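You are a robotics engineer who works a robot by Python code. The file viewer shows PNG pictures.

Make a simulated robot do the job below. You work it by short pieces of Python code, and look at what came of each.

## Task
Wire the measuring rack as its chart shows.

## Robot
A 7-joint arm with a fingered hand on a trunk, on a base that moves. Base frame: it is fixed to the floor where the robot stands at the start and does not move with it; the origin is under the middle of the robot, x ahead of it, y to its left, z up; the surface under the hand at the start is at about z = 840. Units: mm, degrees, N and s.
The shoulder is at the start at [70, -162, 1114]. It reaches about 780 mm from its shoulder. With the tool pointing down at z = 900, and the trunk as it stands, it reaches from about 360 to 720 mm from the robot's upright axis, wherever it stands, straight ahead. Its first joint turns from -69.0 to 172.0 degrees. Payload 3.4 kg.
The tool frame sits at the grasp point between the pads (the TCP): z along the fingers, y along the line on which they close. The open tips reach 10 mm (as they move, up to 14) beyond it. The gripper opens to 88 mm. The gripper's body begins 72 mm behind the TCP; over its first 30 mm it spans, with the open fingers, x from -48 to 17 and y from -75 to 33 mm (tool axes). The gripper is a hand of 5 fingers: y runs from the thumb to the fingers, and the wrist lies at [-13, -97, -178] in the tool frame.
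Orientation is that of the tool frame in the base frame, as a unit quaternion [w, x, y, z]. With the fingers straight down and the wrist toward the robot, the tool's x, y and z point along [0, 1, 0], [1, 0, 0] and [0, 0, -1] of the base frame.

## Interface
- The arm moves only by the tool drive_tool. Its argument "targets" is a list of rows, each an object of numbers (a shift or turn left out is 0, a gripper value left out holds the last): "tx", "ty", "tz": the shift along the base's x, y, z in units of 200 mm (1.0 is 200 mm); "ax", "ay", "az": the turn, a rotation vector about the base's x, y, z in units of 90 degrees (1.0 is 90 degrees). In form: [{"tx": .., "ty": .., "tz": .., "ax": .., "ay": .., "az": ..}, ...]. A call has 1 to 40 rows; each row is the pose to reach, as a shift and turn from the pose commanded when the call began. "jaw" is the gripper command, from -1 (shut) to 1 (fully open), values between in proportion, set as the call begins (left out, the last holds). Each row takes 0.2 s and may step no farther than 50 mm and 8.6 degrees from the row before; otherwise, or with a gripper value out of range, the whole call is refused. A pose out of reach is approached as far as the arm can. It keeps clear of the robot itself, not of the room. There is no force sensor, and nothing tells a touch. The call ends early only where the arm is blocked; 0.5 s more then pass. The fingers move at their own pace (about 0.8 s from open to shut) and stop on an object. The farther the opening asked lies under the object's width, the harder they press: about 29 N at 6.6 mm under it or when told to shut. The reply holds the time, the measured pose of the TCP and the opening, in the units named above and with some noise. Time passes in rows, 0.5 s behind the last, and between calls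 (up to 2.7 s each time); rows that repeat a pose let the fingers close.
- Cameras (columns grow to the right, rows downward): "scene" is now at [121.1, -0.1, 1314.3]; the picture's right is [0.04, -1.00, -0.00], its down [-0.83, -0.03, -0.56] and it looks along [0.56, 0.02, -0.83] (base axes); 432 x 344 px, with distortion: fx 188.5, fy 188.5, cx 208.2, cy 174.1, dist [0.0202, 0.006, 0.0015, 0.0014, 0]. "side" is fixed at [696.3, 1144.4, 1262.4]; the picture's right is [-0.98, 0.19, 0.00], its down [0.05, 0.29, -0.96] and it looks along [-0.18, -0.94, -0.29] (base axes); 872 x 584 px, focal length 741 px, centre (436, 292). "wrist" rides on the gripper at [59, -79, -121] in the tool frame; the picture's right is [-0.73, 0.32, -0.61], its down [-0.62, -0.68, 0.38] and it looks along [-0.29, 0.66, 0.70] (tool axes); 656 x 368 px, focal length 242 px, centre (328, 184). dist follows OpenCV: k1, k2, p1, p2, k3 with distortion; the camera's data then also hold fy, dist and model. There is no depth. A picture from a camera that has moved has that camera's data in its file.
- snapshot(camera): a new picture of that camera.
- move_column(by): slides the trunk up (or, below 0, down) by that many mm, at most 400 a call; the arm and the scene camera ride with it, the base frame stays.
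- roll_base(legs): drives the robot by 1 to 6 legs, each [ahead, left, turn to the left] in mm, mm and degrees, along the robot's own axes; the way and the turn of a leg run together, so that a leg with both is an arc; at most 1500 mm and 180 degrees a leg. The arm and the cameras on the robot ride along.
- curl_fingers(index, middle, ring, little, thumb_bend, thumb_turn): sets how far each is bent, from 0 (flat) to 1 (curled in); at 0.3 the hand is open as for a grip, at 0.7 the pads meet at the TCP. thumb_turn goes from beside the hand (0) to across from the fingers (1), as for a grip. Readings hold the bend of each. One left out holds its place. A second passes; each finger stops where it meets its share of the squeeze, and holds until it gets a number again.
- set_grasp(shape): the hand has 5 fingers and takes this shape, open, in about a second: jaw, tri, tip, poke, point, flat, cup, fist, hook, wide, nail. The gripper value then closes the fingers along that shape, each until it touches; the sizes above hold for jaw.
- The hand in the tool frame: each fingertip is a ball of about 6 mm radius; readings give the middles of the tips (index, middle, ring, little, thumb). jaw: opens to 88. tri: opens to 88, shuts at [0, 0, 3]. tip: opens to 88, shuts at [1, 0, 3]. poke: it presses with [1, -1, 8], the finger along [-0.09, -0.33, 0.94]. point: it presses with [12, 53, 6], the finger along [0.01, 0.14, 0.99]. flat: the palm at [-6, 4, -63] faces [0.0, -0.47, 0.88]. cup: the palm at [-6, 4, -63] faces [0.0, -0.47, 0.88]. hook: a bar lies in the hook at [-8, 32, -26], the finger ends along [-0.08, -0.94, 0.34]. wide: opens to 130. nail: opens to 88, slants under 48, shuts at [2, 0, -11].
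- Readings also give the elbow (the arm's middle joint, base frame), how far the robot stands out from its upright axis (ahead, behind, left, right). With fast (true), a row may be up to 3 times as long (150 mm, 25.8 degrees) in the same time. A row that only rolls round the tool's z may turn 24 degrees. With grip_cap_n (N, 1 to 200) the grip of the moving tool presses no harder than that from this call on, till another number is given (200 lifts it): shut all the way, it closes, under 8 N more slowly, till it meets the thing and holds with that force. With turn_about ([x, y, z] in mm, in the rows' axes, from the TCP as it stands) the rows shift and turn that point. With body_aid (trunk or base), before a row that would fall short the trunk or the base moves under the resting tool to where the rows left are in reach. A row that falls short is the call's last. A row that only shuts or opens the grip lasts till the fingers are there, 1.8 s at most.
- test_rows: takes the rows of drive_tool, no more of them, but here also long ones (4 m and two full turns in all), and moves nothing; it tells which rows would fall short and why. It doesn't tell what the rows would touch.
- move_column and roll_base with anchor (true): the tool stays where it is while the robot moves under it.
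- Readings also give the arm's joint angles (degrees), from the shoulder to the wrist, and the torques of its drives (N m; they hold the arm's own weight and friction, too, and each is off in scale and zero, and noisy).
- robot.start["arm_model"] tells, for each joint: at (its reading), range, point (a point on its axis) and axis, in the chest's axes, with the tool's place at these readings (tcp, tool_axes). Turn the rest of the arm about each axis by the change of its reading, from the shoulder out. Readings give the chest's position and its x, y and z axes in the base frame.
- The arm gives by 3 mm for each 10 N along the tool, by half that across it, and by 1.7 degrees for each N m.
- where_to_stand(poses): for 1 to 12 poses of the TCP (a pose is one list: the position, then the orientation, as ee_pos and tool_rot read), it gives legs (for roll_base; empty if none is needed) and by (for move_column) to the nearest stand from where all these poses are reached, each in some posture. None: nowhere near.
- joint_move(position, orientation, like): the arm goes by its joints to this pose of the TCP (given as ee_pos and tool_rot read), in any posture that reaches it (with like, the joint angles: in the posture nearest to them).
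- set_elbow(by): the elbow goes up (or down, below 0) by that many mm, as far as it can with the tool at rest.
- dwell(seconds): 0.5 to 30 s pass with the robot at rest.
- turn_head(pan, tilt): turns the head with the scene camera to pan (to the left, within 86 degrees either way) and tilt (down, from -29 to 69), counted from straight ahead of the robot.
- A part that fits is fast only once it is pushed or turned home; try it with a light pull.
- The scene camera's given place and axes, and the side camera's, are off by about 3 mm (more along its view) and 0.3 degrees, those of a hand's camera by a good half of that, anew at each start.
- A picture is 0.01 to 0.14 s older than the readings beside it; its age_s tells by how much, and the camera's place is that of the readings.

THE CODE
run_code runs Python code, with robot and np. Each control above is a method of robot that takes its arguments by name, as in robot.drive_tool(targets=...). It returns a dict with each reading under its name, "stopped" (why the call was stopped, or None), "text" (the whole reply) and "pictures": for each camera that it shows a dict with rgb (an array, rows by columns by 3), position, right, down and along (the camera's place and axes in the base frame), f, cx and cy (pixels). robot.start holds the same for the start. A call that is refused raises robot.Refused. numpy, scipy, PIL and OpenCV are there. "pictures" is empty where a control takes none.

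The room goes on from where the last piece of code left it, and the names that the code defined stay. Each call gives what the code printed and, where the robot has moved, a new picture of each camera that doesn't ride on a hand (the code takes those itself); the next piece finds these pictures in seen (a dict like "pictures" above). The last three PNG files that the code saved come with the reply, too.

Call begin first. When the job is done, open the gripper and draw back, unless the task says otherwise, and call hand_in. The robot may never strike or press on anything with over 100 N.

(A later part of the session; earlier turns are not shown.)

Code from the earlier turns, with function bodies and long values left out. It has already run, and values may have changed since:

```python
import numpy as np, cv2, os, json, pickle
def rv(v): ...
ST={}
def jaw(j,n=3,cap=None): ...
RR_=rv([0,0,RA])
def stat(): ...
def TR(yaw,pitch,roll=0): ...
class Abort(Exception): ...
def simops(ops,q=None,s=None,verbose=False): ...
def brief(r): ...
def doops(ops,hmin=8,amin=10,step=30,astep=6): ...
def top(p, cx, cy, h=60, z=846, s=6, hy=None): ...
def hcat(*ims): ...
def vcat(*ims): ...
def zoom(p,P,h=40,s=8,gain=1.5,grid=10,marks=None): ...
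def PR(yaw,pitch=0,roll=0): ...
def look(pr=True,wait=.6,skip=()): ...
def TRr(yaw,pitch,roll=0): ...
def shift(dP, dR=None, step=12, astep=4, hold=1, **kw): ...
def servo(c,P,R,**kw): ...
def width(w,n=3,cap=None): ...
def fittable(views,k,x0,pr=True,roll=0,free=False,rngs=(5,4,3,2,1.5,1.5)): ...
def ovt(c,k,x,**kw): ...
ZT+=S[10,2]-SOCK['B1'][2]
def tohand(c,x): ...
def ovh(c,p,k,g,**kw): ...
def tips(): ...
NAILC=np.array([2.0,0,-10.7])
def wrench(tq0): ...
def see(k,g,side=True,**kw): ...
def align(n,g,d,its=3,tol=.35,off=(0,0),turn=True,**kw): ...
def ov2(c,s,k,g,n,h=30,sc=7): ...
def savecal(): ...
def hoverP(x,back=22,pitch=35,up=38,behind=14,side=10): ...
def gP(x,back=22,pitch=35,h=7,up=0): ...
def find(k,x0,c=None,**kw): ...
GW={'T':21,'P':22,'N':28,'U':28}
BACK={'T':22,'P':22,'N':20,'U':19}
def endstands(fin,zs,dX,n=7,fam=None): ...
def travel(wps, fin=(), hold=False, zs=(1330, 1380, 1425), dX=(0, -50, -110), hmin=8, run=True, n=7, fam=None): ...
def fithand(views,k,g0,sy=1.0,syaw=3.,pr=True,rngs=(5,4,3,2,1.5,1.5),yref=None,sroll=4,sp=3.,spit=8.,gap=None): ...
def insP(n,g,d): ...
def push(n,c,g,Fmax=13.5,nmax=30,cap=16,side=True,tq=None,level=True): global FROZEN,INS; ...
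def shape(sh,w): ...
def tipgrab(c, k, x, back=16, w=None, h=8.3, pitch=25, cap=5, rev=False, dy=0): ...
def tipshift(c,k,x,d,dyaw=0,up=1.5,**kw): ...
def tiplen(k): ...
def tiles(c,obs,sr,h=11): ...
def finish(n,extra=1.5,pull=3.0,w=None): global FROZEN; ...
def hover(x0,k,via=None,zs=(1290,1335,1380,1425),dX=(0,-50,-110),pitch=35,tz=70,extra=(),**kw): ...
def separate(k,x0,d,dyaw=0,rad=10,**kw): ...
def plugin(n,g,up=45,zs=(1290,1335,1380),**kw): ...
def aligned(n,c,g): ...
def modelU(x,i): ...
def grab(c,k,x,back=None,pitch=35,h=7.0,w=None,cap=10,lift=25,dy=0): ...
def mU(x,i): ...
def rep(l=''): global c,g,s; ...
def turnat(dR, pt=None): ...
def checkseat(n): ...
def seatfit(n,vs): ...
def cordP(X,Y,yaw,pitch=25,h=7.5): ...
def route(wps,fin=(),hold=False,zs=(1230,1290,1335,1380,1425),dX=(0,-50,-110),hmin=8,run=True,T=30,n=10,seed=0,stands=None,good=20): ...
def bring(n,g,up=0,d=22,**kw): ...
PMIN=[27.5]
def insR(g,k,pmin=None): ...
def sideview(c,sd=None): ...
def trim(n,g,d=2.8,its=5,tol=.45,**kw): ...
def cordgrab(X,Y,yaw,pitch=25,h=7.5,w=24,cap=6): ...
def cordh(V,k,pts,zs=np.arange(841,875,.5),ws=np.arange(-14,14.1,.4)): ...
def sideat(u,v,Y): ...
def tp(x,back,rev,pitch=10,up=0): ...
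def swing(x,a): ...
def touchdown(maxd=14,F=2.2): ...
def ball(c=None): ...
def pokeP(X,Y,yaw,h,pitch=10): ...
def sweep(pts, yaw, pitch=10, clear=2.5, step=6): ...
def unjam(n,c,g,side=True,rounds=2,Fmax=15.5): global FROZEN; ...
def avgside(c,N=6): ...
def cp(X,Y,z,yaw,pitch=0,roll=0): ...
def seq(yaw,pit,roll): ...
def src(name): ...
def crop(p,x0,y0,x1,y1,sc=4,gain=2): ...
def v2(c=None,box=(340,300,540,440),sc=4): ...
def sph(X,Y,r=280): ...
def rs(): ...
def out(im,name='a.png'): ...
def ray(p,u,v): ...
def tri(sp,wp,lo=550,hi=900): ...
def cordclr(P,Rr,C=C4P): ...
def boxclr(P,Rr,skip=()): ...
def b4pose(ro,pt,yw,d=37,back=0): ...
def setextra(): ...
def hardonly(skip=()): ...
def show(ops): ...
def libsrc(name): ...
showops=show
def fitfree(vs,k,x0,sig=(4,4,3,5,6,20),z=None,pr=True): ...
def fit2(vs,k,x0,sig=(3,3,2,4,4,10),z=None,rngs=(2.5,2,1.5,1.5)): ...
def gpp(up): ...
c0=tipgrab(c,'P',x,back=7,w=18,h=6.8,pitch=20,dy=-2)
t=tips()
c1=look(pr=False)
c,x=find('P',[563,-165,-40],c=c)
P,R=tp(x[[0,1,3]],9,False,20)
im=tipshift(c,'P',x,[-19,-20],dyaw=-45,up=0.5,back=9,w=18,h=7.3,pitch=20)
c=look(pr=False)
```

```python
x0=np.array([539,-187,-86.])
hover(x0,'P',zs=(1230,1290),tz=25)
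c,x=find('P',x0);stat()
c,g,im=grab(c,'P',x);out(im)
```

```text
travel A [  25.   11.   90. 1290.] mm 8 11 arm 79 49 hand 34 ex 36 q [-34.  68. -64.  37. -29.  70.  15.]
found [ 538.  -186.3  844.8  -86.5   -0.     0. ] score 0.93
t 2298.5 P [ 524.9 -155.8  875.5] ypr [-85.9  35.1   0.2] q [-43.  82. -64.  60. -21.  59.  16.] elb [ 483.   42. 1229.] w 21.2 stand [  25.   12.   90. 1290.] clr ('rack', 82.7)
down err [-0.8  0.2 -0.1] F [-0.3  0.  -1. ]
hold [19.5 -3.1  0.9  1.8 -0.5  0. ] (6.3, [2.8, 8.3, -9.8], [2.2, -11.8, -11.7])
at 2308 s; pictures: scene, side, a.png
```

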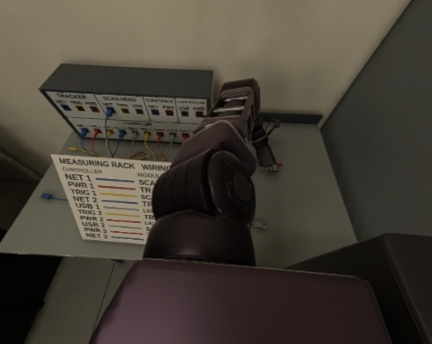

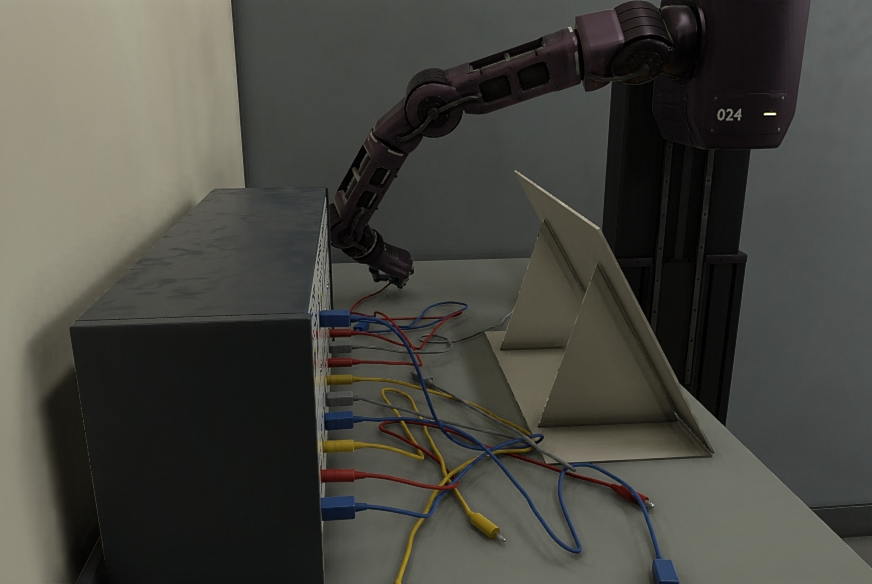

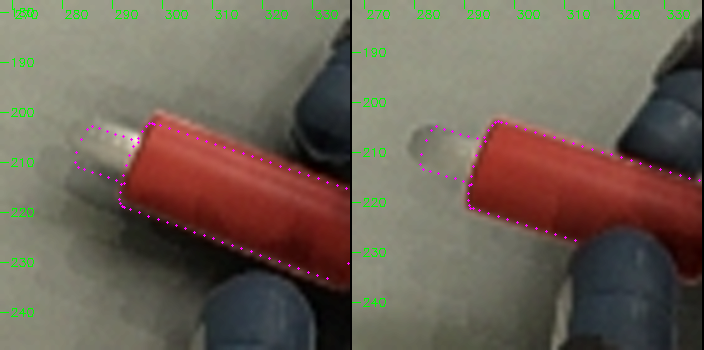

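```python
n='T10';PMIN[0]=22
doops([('go',([535,-120,920],TR(-75,33)),([535,-20,1000],TR(-35,28)))],step=15,astep=5)
c,s,g=see('P',g,side=False);print(g.round(1),tips())
bring(n,g,up=0,zs=(1335,1380,1425))
c,s,g=see('P',g,rngs=(5,4,3,2,1.5));print(g.round(1));stat()
c,s,g=align(n,g,12,its=2)
out(ov2(c,s,'P',g,n))
```

```text
[19.8 -3.   1.1  2.5  1.7  0. ] (6.2, [2.8, 8.3, -9.8], [1.9, -11.7, -10.9])
route 9 13.7 ['go', 'acol', 'anchor', 'go', 'base', 'anchor', 'go'] [ -25.  216.   90. 1335.] mm 9 15 arm 73 83 hand 59 ex 26 q [ -51.  107.  -65.   92. -118.   19.   53.]
Traceback (most recent call last):
  File "code289", line 4, in <module>
    bring(n,g,up=0,zs=(1335,1380,1425))
    ~~~~~^^^^^^^^^^^^^^^^^^^^^^^^^^^^^^
Abort: op 3 {'ok': False, 'mm': 1, 'arm': 110, 'hand': 94, 'leg': 999, 'q': array([-65., 117., -63., 112.,  42.,  -5., -82.]), 'me': 1, 's': array([  23.,   56.,   90., 1333.])}
at 2316 s; pictures: scene, side
```

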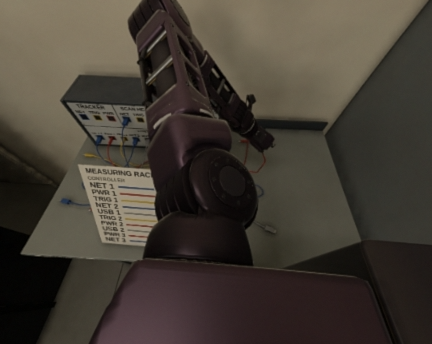

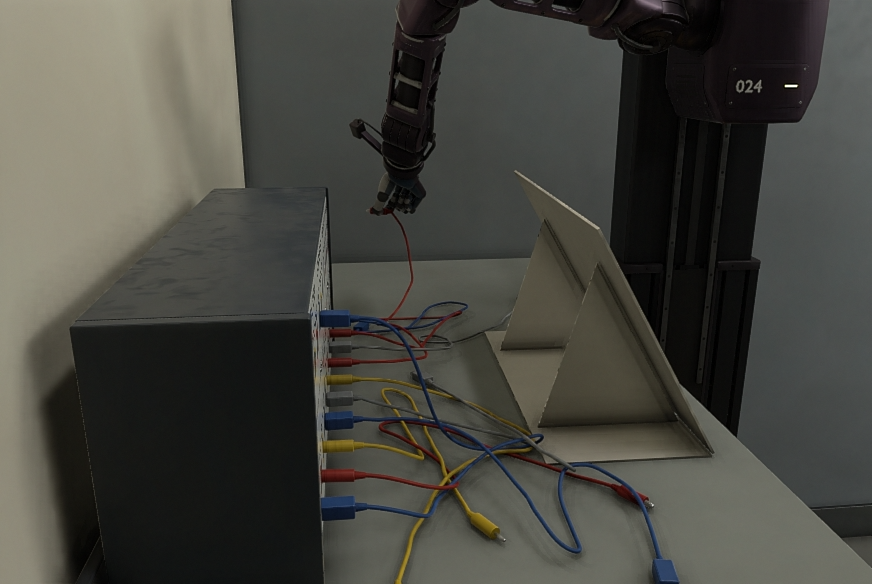

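```python
stat();c,s,g=see('P',g,side=False);print(g.round(1),tips())
P,R=insP(n,g,22)
wps=[(np.array([520,130,1180.]),TR(0,22)),(np.array([540,140,1080.]),TR(0,22)),(P,R)];fin=[insP(n,g,-tiplen('P')-3)]
try: ops=travel(wps,fin,hold=True,zs=(1380,1425,1445),run=False)
except Abort as e:
    print(e);ops=route(wps,fin,hold=True,zs=(1380,1425,1445),run=False,T=50)
showops(ops)
```

```text
t 2315.8 P [ 558.   -47.4 1011.8] ypr [-31.5  27.6   4.7] q [-57. 116. -68. 110. -51.   5.  13.] elb [ 472.  222. 1384.] w 6.3 stand [  23.   56.   90. 1333.] clr ('rack', 104.9)
[20.6 -2.4  0.5  0.6  3.7  0. ] (6.3, [2.8, 8.3, -9.8], [2.6, -11.5, -11.2])
no travel
route 21 15.3 ['go', 'acol', 'anchor', 'go', 'base', 'go', 'go'] [  23.  391.   90. 1380.] mm 7 25 arm 88 84 hand 50 ex 13 q [ -16.   83. -122.   81.  -11.  -22.  -53.]
[('go', [569.0, -58.0, 1194.0]), ('acol', 1380), ('anchor', np.float64(23.31922316901685), np.float64(213.88908165700934)), ('go', [545.0, -23.0, 1186.0]), ('base', np.float64(23.31922316901685), np.float64(391.0)), ('go', [520.0, 130.0, 1180.0]), ('go', [540.0, 140.0, 1080.0], [597.0, 141.0, 1004.0])]
   go True [ 569.  -58. 1194.] [ -12.  140. -102.  111.  -44.   35.  -17.] 7 124 110
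   acol True [ 569.  -58. 1194.] [-16. 132. -99. 111. -45.  29. -10.] 7 124 110
   anchor True [ 569.  -58. 1194.] [  13.  125. -137.   96.  -44.   21.  -30.] 7 124 110
   go True [ 545.  -23. 1186.] [ -15.  117. -129.  115.  -48.  -17.  -27.] 7 124 110
   base True [ 545.  154. 1186.] [ -15.  117. -129.  115.  -48.  -17.  -27.] 7 124 110
   go True [ 520.  130. 1180.] [ -18.  106. -139.  116.  -49.  -40.  -39.] 7 124 110
   go True [ 597.  141. 1004.] [ -14.   84. -123.   89.   -7.  -29.  -58.] 7 88 50
at 2316 s; pictures: scene, side
```

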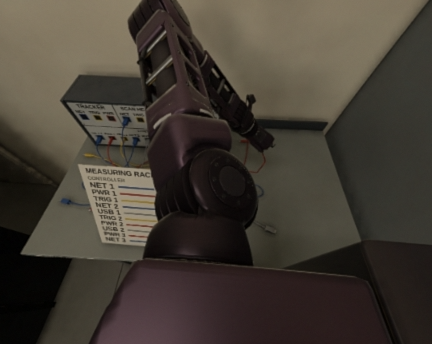

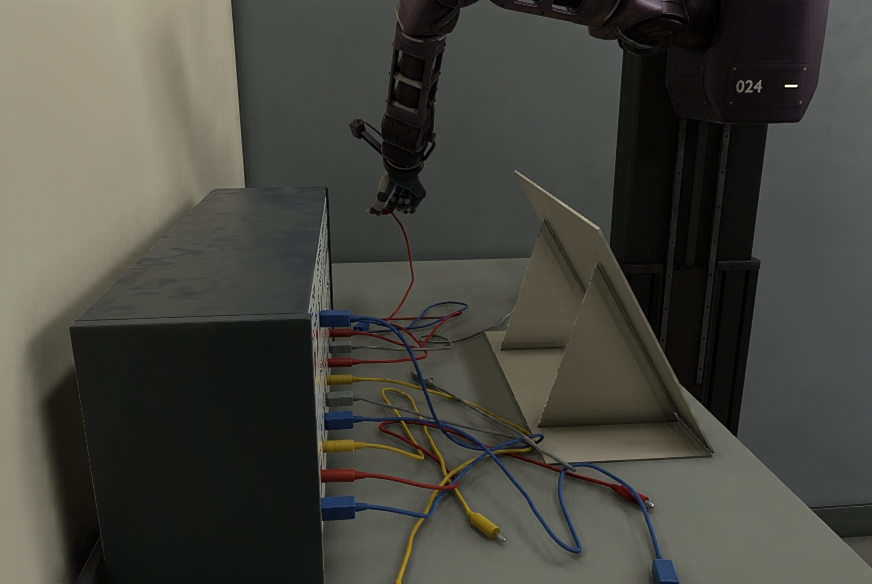

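```python
doops(ops,hmin=5,step=20,astep=5)
c,s,g=see('P',g,rngs=(5,4,3,2,1.5));print(g.round(1));stat()
c,s,g=align(n,g,12,its=2)
out(ov2(c,s,'P',g,n))
```

```text
[21.1 -2.4  0.3  0.2  4.6  0. ]
t 2331.9 P [ 597.   138.7 1003.7] ypr [-0.5 31.5  0.1] q [ -22.   84. -115.   90.   -8.  -30.  -58.] elb [ 485.  430. 1327.] w 5.9 stand [  23.  390.   90. 1378.] clr ('chart', 85.3)
T10 tip [-12.2   1.9  -1.3] ang [ 2.1 -1.6  0.3] g [20.6 -3.3  0.2  2.1  3.6  0. ] loc 110 cam gap 49.6
at 2335 s; pictures: scene, side, a.png
```

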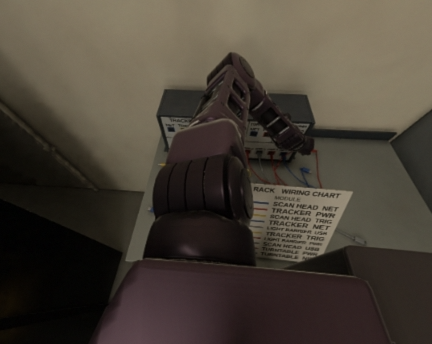

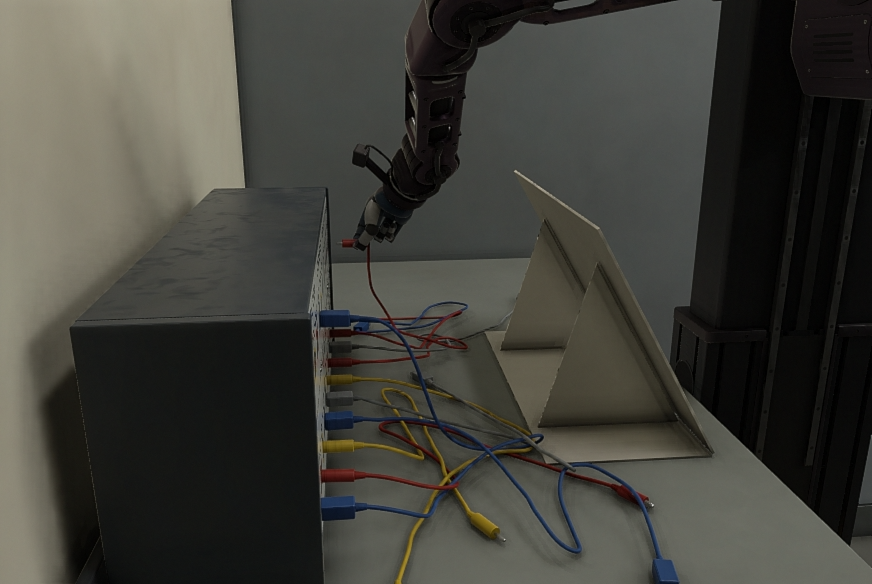

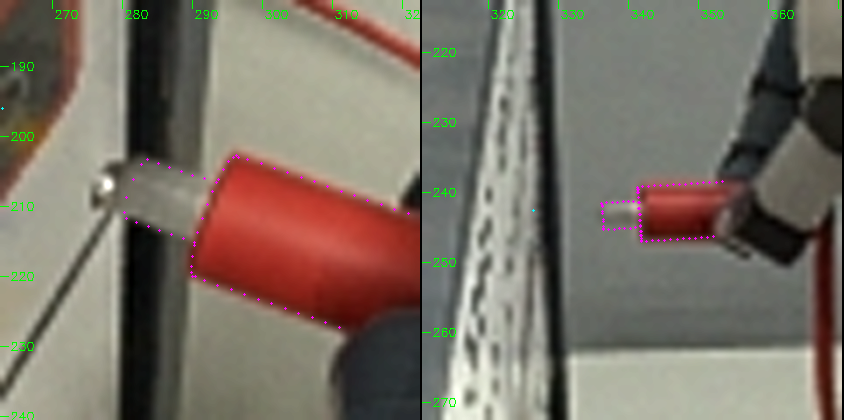

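```python
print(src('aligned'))
c,s,g=align(n,g,3.2,its=4)
c,s,g=trim(n,g)
i0=ov2(c,s,'P',g,n);res=None
ok=aligned(n,c,g);print(ok)
if ok: c,s,g,res=push(n,c,g)
out(vcat(i0,ov2(c,s,'P',g,n)))
```

```text
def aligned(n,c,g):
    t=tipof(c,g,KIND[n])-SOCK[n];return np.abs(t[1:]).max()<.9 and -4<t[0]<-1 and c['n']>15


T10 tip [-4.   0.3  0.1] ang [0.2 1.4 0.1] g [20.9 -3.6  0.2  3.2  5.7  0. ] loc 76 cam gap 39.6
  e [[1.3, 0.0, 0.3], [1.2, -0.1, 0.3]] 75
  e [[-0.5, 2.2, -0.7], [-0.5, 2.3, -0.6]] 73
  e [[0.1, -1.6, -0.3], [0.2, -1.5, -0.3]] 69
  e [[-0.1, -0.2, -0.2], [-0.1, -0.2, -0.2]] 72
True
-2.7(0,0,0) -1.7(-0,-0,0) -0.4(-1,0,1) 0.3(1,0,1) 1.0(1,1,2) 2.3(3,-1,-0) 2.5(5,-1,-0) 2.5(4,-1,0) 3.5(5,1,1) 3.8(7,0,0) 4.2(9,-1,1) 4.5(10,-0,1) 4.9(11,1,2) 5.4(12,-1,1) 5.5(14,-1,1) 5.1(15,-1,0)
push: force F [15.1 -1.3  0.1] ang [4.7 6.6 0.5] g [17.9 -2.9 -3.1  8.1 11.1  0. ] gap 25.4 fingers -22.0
at 2362 s; pictures: scene, side, a.png
```

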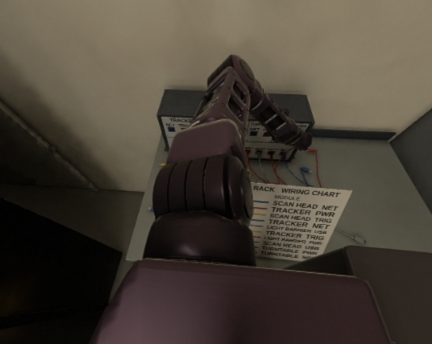

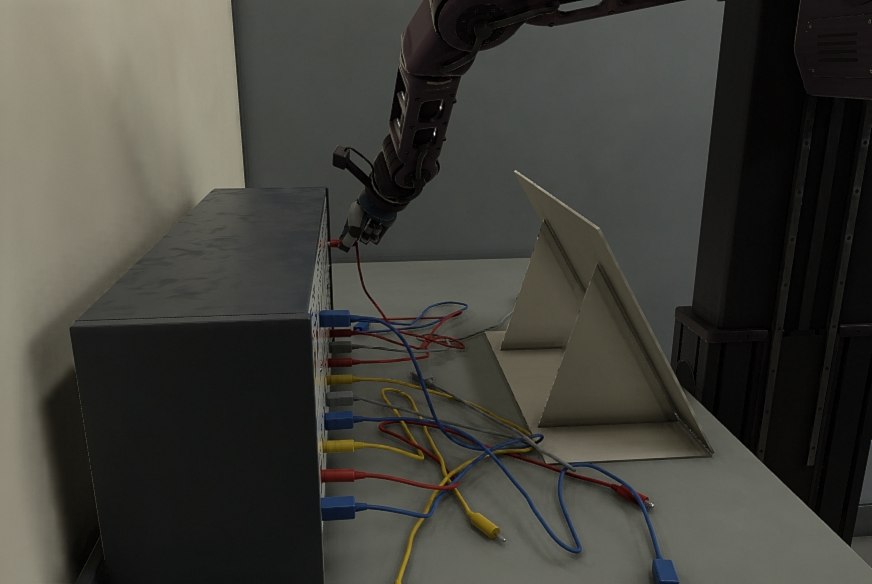

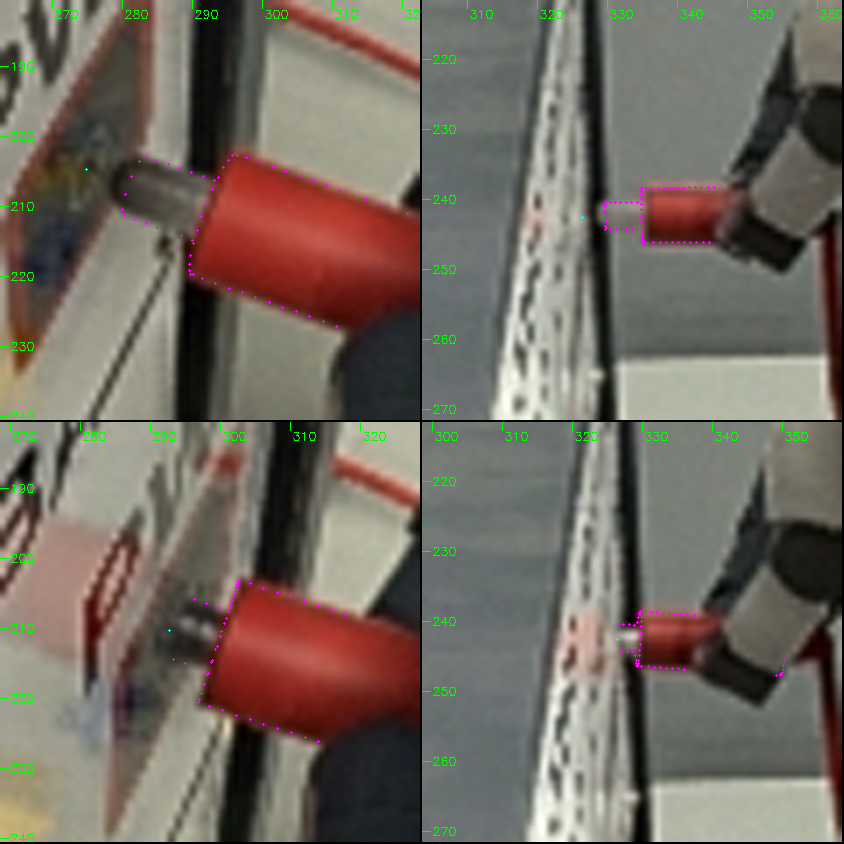

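```python
c,s,g,res=unjam(n,c,g)
out(ov2(c,s,'P',g,n));print(tiplen('P'),tips())
```

```text
tip [ 6.8 -0.1  1.4] ang [4.1 8.  0.4] F [ 7.6 -1.2  2.3] gap 25.9
  tip [8.7 1.6 2.4] ang [1.6 7.1 0.4] F [ 6.5 -0.5  2.4] gap 24.8
  tip [8.2 0.9 2.4] ang [2.1 7.2 0.4] F [6.2 0.7 3.4] gap 24.8
  tip [ 8.6 -0.8  1.7] ang [2.6 4.9 0.4] F [ 7.9 -0.5  1.8] gap 24.3
  tip [ 8.7 -0.9  1.5] ang [2.  5.1 0.3] F [7.5 1.4 2.2] gap 24.0
  tip [10.   0.2  1.9] ang [2.1 5.8 0.4] F [8.5 1.4 2.3] gap 22.2
  tip [ 9.1 -1.1  1.4] ang [2.5 5.8 0.4] F [11.7 -0.1  0.2] gap 22.3
unjam home
9.5 (4.6, [2.9, 6.8, -9.9], [3.3, -10.2, -12.8])
at 2370 s; pictures: scene, side, a.png
```

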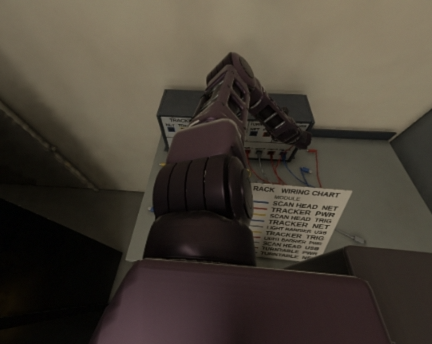

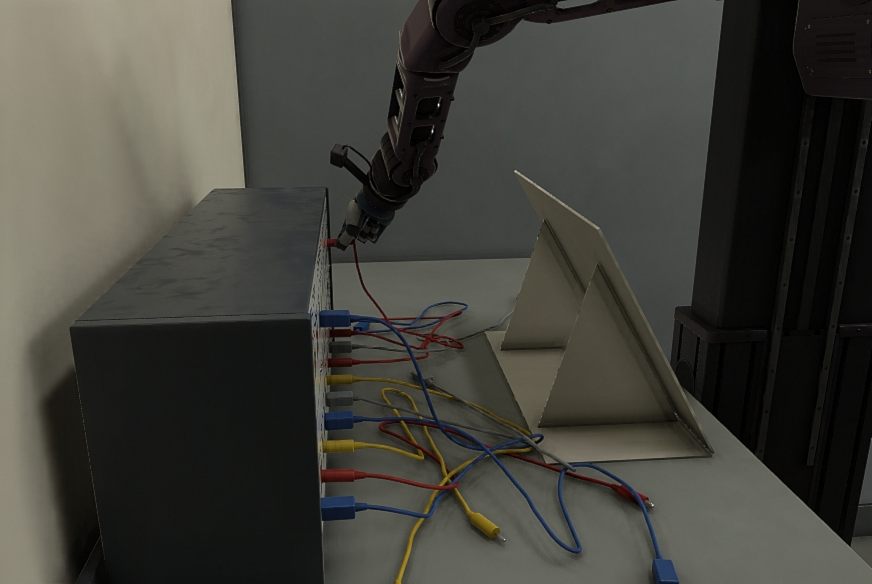

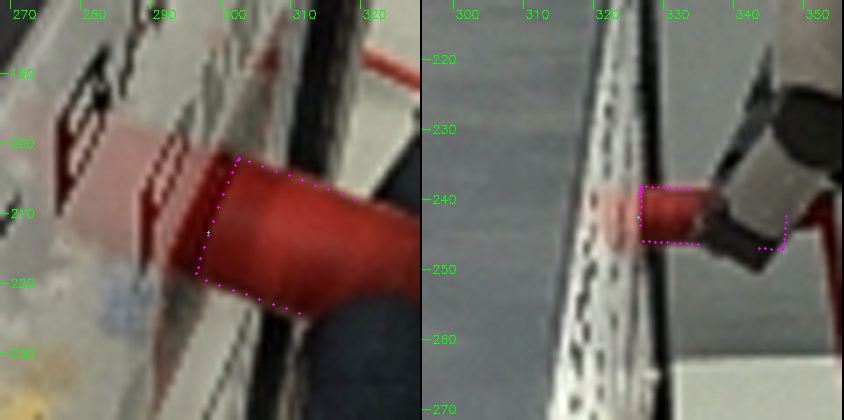

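```python
im=finish(n,extra=2);shift([-12,0,8]);im2=checkseat(n);out(hcat(im,im2));stat()
c=look(pr=False);s=avgside(c,6);print(seatfit(n,[s]).round(1),seatfit(n,[c,s]).round(1));savecal()
```

```text
pressed 12.7 pulled -3.6 after 5
T10 seated [-0.5  0.4  0.9  0.3  5.7 -0. ]
t 2382.7 P [ 572.7   97.4 1056.5] ypr [28.  29.7  0.2] q [ -36.   73. -123.   89.  -27.  -66.  -50.] elb [ 470.  383. 1297.] w 19.9 stand [  23.  389.   90. 1379.] clr ('chart', 76.6)
[-0.7  0.  -0.  -0.8  3.5 -0. ] [-0.5  0.5  1.1  0.6  6.2 -0. ]
at 2383 s; pictures: scene, side, a.png
```

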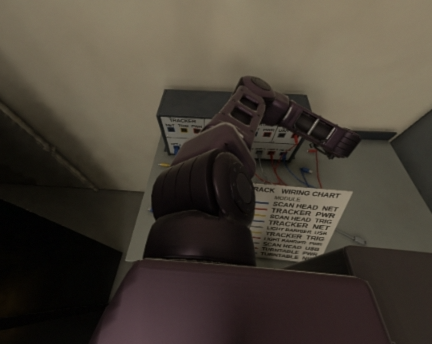

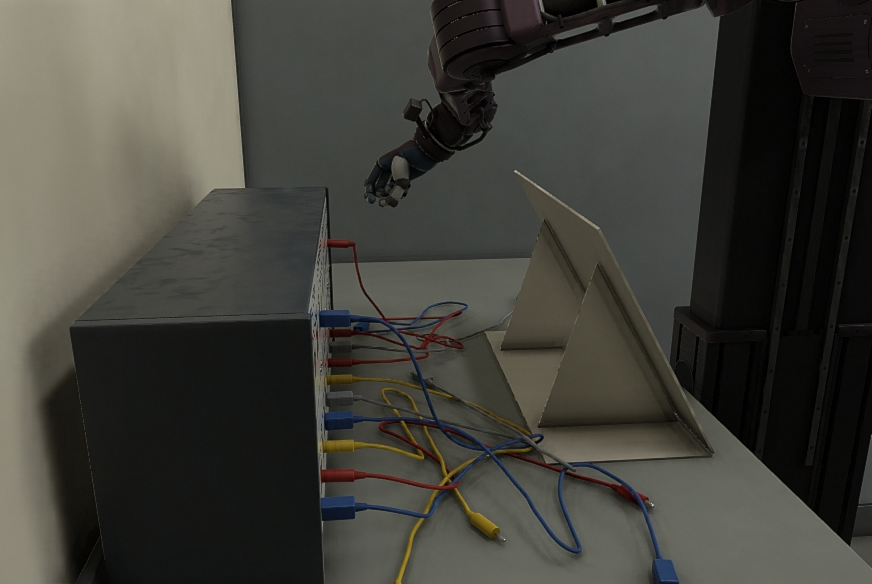

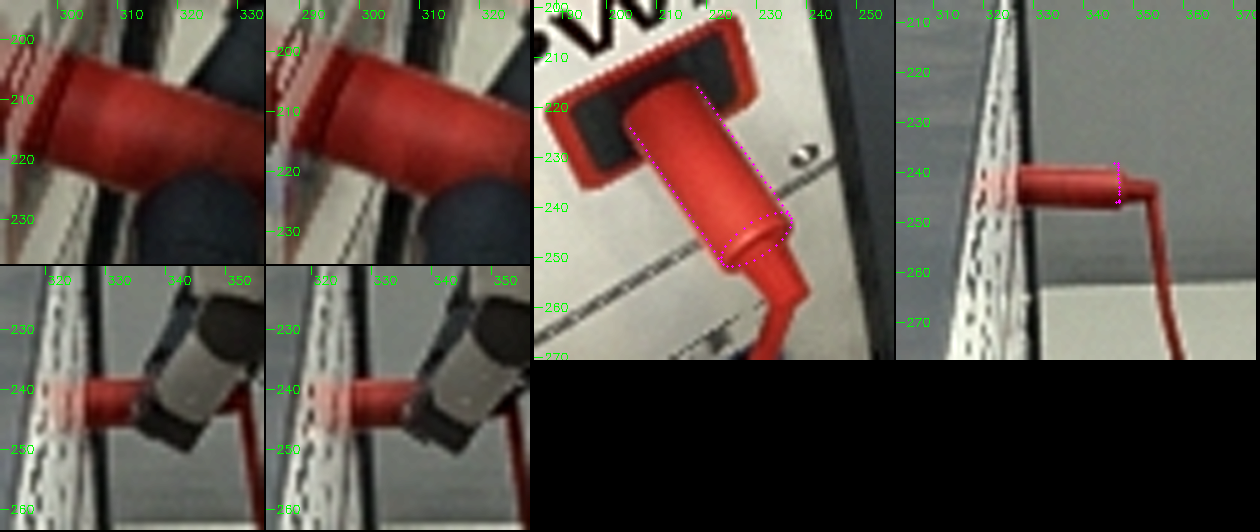

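```python
for m in ['B7','B8','B9','B10','T4']: print(m,seatfit(m,[s]).round(1))
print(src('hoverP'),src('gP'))
out(top(s,520,300,90,z=846,s=5,hy=140))
x0=np.array([522,285,-60.])
P,R=gP(x0,20,35);print(cordclr(P,RR_.T@R),boxclr(P,RR_.T@R),np.round(endstands([hoverP(x0,20),(P,R)],(1230,1290,1335,1380),(0,-50),4)))
```

```text
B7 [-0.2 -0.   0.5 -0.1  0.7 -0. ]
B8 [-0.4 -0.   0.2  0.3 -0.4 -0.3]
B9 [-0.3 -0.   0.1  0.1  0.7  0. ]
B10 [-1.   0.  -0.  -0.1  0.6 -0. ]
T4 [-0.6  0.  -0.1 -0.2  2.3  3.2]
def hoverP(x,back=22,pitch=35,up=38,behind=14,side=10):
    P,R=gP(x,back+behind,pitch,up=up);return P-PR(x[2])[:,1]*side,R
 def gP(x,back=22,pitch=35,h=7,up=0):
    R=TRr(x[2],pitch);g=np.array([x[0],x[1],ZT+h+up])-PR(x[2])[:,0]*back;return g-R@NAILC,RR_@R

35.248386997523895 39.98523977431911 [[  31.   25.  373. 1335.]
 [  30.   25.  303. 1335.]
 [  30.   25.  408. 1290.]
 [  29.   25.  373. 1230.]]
at 2383 s; pictures: a.png
```

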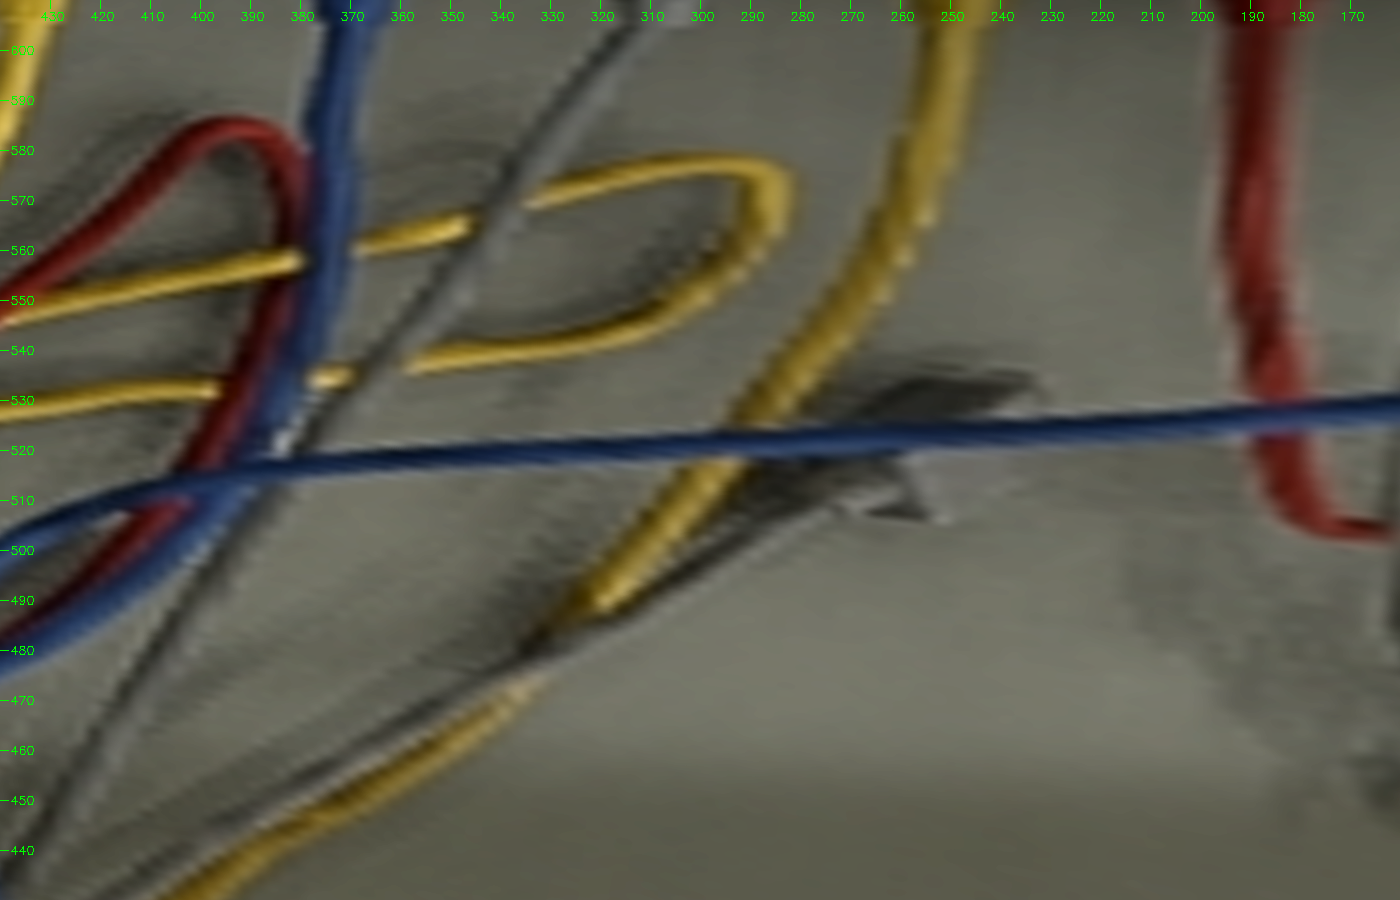

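```python
def trav(wps,fin=(),hold=False,zs=(1230,1290,1335,1380),T=40,hmin=6,**kw):
    for attempt in range(3):
        try:
            try: ops=travel(wps,fin,hold=hold,zs=zs,run=False,hmin=hmin,**kw)
            except Abort as e:
                print(e);ops=route(wps,fin,hold=hold,zs=zs,run=False,T=T,hmin=hmin,seed=attempt,**kw)
            doops(ops,hmin=hmin-3,**(dict(step=20,astep=5) if hold else {}));return ops
        except Abort as e:
            if not str(e).startswith('op '): raise
            print('replan',str(e)[:80])
    raise Abort('trav failed')
width(26,2)
doops([('go',([520,140,1090],TR(0,25)))])
x0=np.array([526,246,-60.]);P,R=hoverP(x0,20,up=60)
trav([(np.array([500,270,1040.]),R),(P,R)],[gP(x0,20,35)],zs=(1290,1335))
c=look();s=avgside(c,4);stat()
out(hcat(top(c,525,260,70,z=845,s=6),crop(s,360,320,500,420,6,2)))
```

```text
no travel
route 12 30.4 ['go', 'base', 'go', 'acol', 'go'] [  23.  404.   90. 1290.] mm 11 27 arm 69 53 hand 56 ex 42 q [-36.  82. -61.  76. -61.  45.  35.]
loc 0 [0. 0. 0. 0. 0. 0.] rms 0
t 2395.7 P [501.6 266.2 895.9] ypr [-60.   35.2   0.1] q [-43.  95. -63.  93. -55.  35.  36.] elb [ 488.  488. 1286.] w 25.5 stand [  22.  405.   90. 1290.] clr ('rack', 72.8)
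at 2396 s; pictures: scene, side, a.png
```

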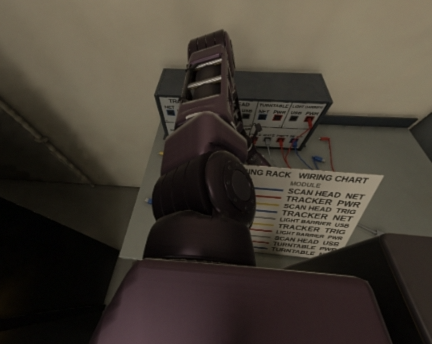

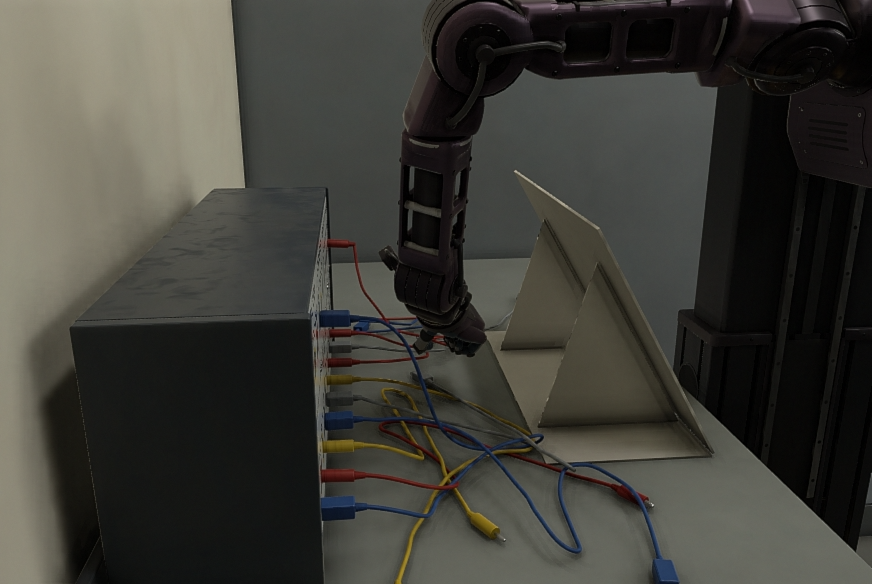

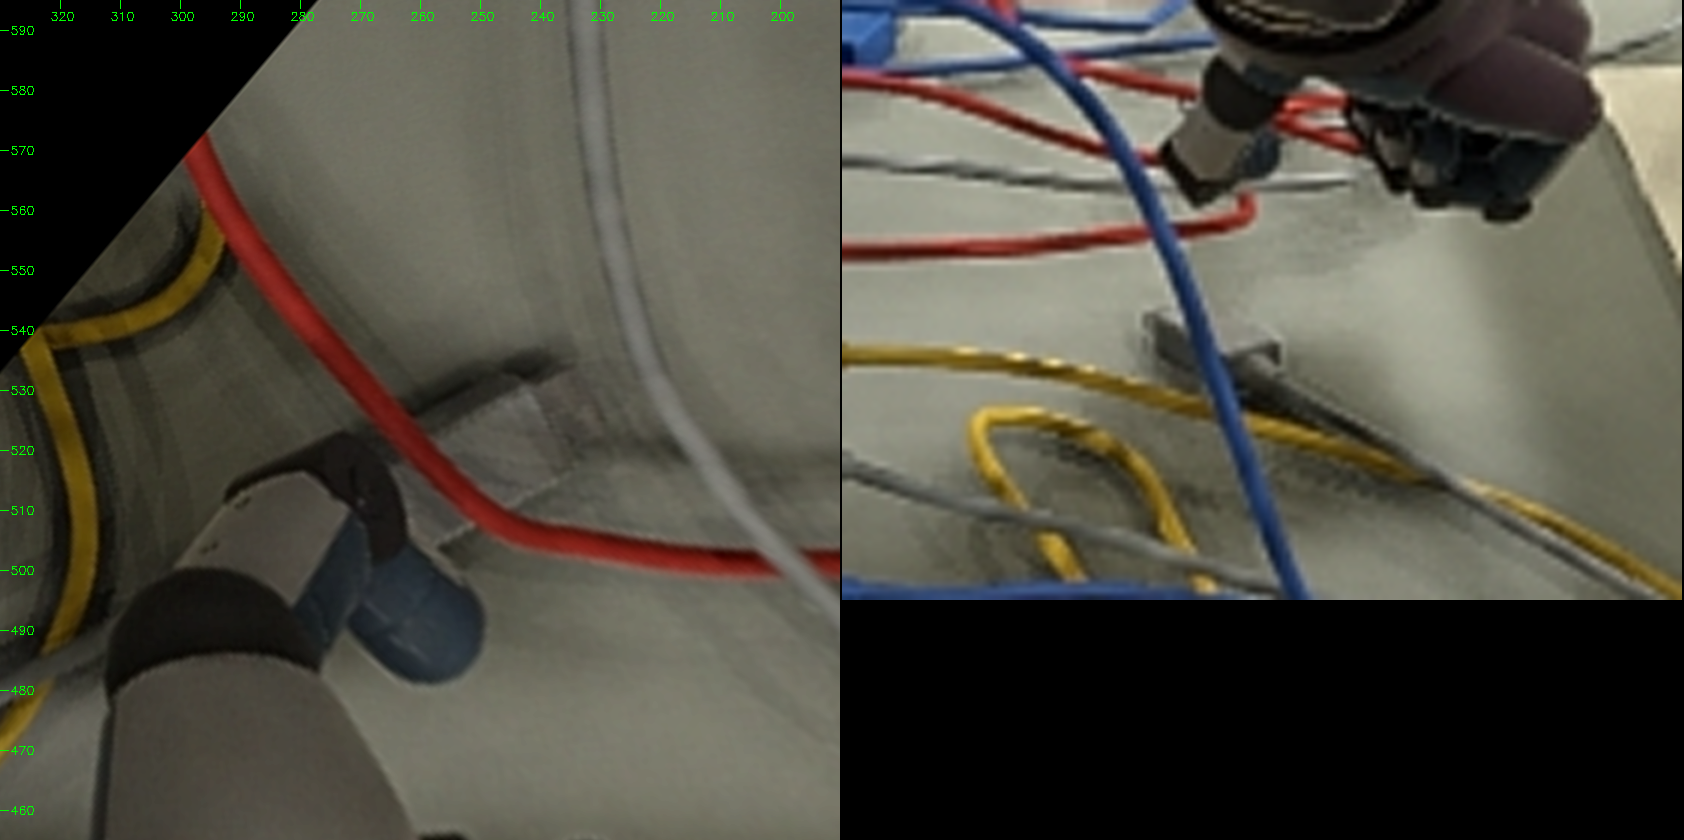

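```python
shift([-14,12,-8]);c=look(pr=False);s=avgside(c,4)
x=fittable(c,'U',[523,238,-60],rngs=(5,4,3,2,1.5));xf=fittable([c,s],'U',[523,238,-60],free=True)
out(hcat(ovt(c,'U',x,h=45,s=7,gain=2.3),ovt(s,'U',xf,h=30,s=10,gain=2.3)))
```

```text
fit n [101] med 0.16
plug [525.8 240.  844.5 -59.1   0.   -0. ]
fit n [105, 106] med 0.36
plug [524.5 239.6 846.2 -61.3  -0.5 -16.8]
at 2397 s; pictures: scene, side, a.png
```

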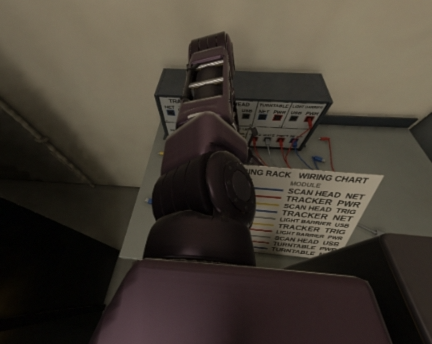

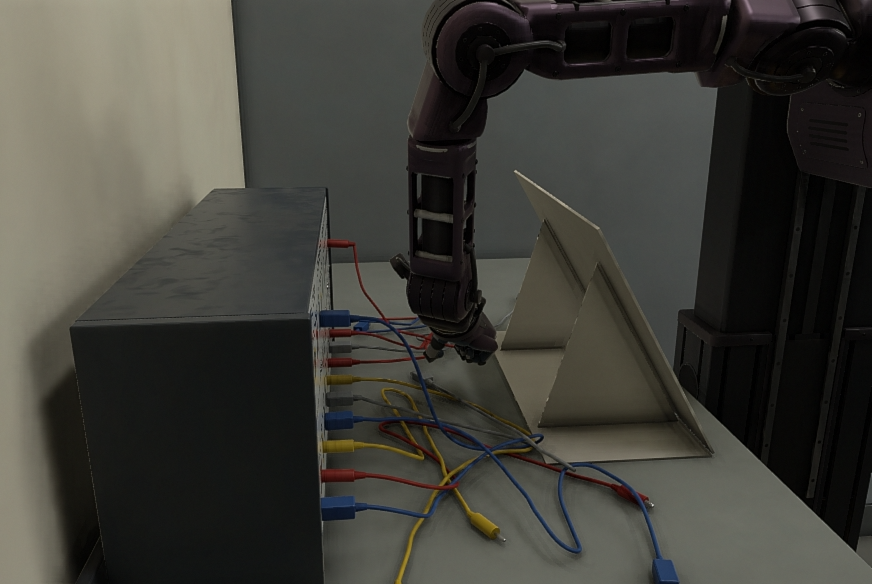

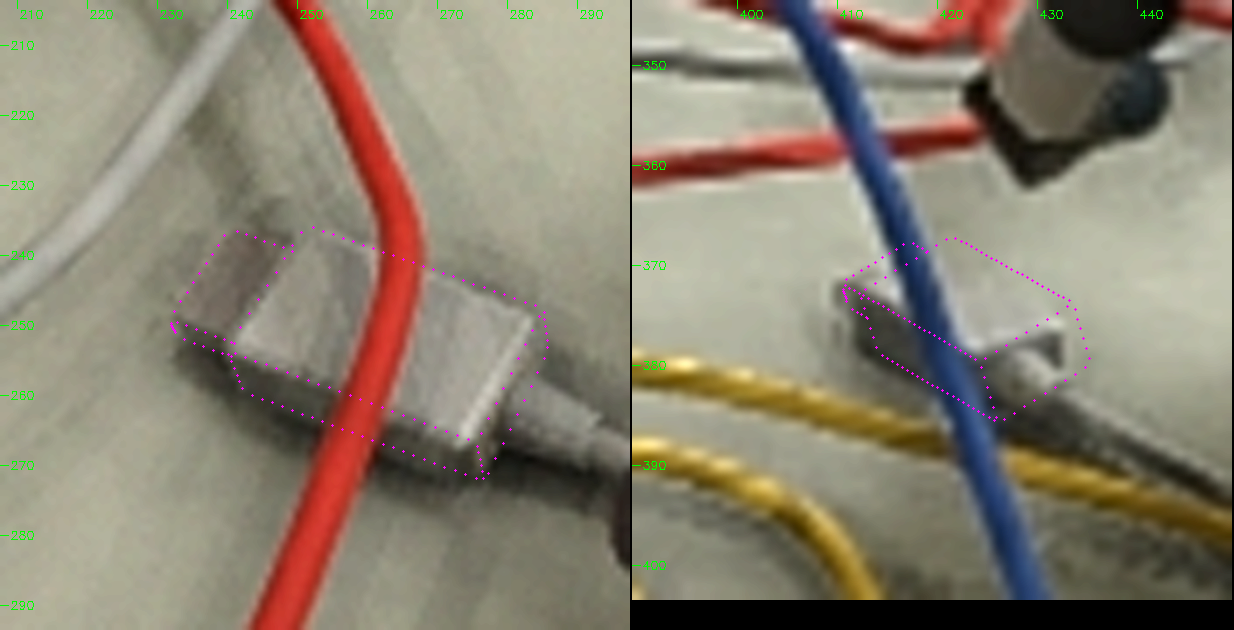

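```python
def grabA(c,k,x,beh=1.1,back=None,pitch=35,h=7.0,w=None,cap=10,dy=0,up0=30):
    back=back or BACK[k];width(w or GW[k],3,cap=200);tc=NAILC+[0,-1.0+dy,0]
    def gp(up):
        R=TRr(x[3],pitch);g=x[:3]-PR(x[3])[:,0]*(back+beh*max(0,up-2.5));g[2]=ZT+h+up;return g-R@tc,R
    servo(c,*gp(up0));c=look(pr=False,wait=.5)
    servo(c,*gp(14),step=6);c=look(pr=False,wait=.5);tq0=np.array(ST['joint torques'])
    servo(c,*gp(2.5),step=5);c=look(pr=False,wait=.5);tq=np.array(ST['joint torques'])
    e=gp(2.5)[0]-c['P']
    if e[2]<-2.8:
        f=wrench(tq0);shift(gp(30)[0]-gp(2.5)[0],step=8);out(zoom(c,x[:3],70,6,gain=2));raise Abort('descent blocked %s F %s'%(e.round(1),f.round(1)))
    x1=fittable(c,k,x[[0,1,3]],pr=False,roll=x[5],rngs=(2.5,2,1.5))
    if np.linalg.norm(x1[:2]-x[:2])<3: x=np.r_[x1[:3],x[3:]]
    servo(c,*gp(0));c0=look(pr=False,wait=.5);print('down err',(gp(0)[0]-c0['P']).round(1),'F',wrench(tq).round(1))
    jaw(-1,6,cap=5)
    if cap>5: jaw(-1,2,cap=cap)
    c1=look(pr=False,wait=0);g=tohand(c1,x);g[1]=(ST['fingertips'][0][1]+ST['fingertips'][4][1])/2-.5
    b=-PR(x[3])[:,0];shift([0,0,5],step=4);shift(b*45+[0,0,12],step=6);shift(b*5+[0,0,20],step=6)
    c=look(pr=False,wait=.5);g=fithand([(c,c)],k,g,sy=.7,syaw=1.5,pr=False,rngs=(4,3,2,1.5),sroll=1.5);print('hold',g.round(1),tips())
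    return c,g,hcat(ovt(c0,k,x,h=45,s=5,gain=2),ovh(c,c,k,g,h=45,s=5,gain=2))
c,g,im=grabA(c,'U',x,h=6.8);out(im);stat()
```

```text
down err [ 0.2 -2.2  0. ] F [ 0.3 -0.1 -0.5]
hold [18.4  0.3  1.8 -0.9  5.3  1. ] (11.5, [3.3, 11.1, -9.7], [1.2, -13.9, -11.3])
t 2410.2 P [492.6 295.  874. ] ypr [-59.4  34.9   0.1] q [-39.  92. -59.  93. -64.  41.  45.] elb [ 494.  483. 1273.] w 11.5 stand [  24.  403.   90. 1291.] clr ('rack', 79.8)
at 2410 s; pictures: scene, side, a.png
```

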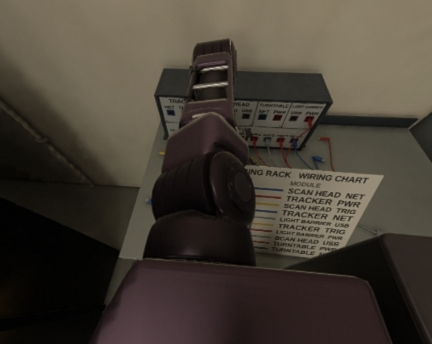

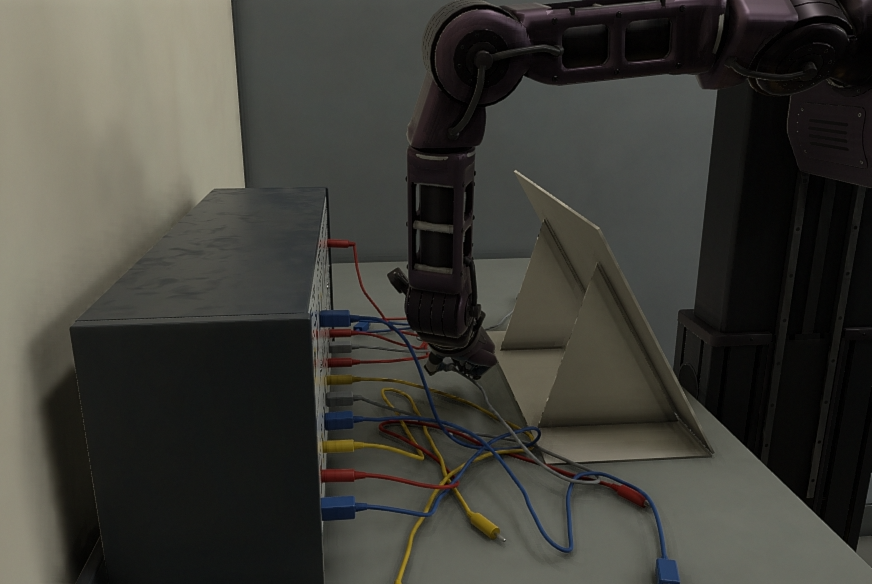

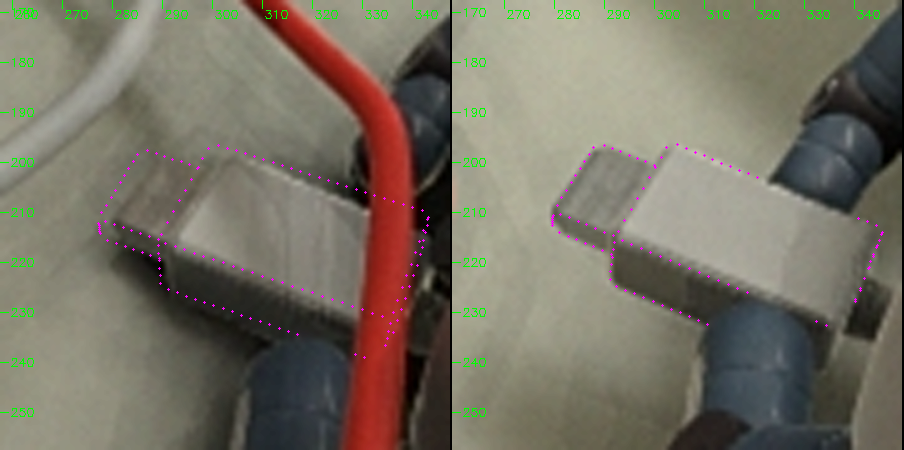

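```python
n='T9'
doops([('go',([495,300,950],TR(-45,33)),([520,280,1010],TR(-20,30)))],step=15,astep=5)
c,s,g=see('U',g);print(g.round(1),tips());stat()
out(crop(avgside(c,3),330,220,720,584,3,1.8))
```

```text
[18.9 -0.   0.8 -2.3  4.7  1.1] (11.5, [3.3, 11.1, -9.7], [3.0, -14.1, -12.1])
t 2413.7 P [ 520.5  281.9 1010.2] ypr [-20.3  30.4   0. ] q [ -31.  117.  -88.  126. -139.   25.   84.] elb [ 468.  535. 1388.] w 11.5 stand [  24.  403.   90. 1291.] clr ('chart', 58.7)
at 2414 s; pictures: scene, side, a.png
```

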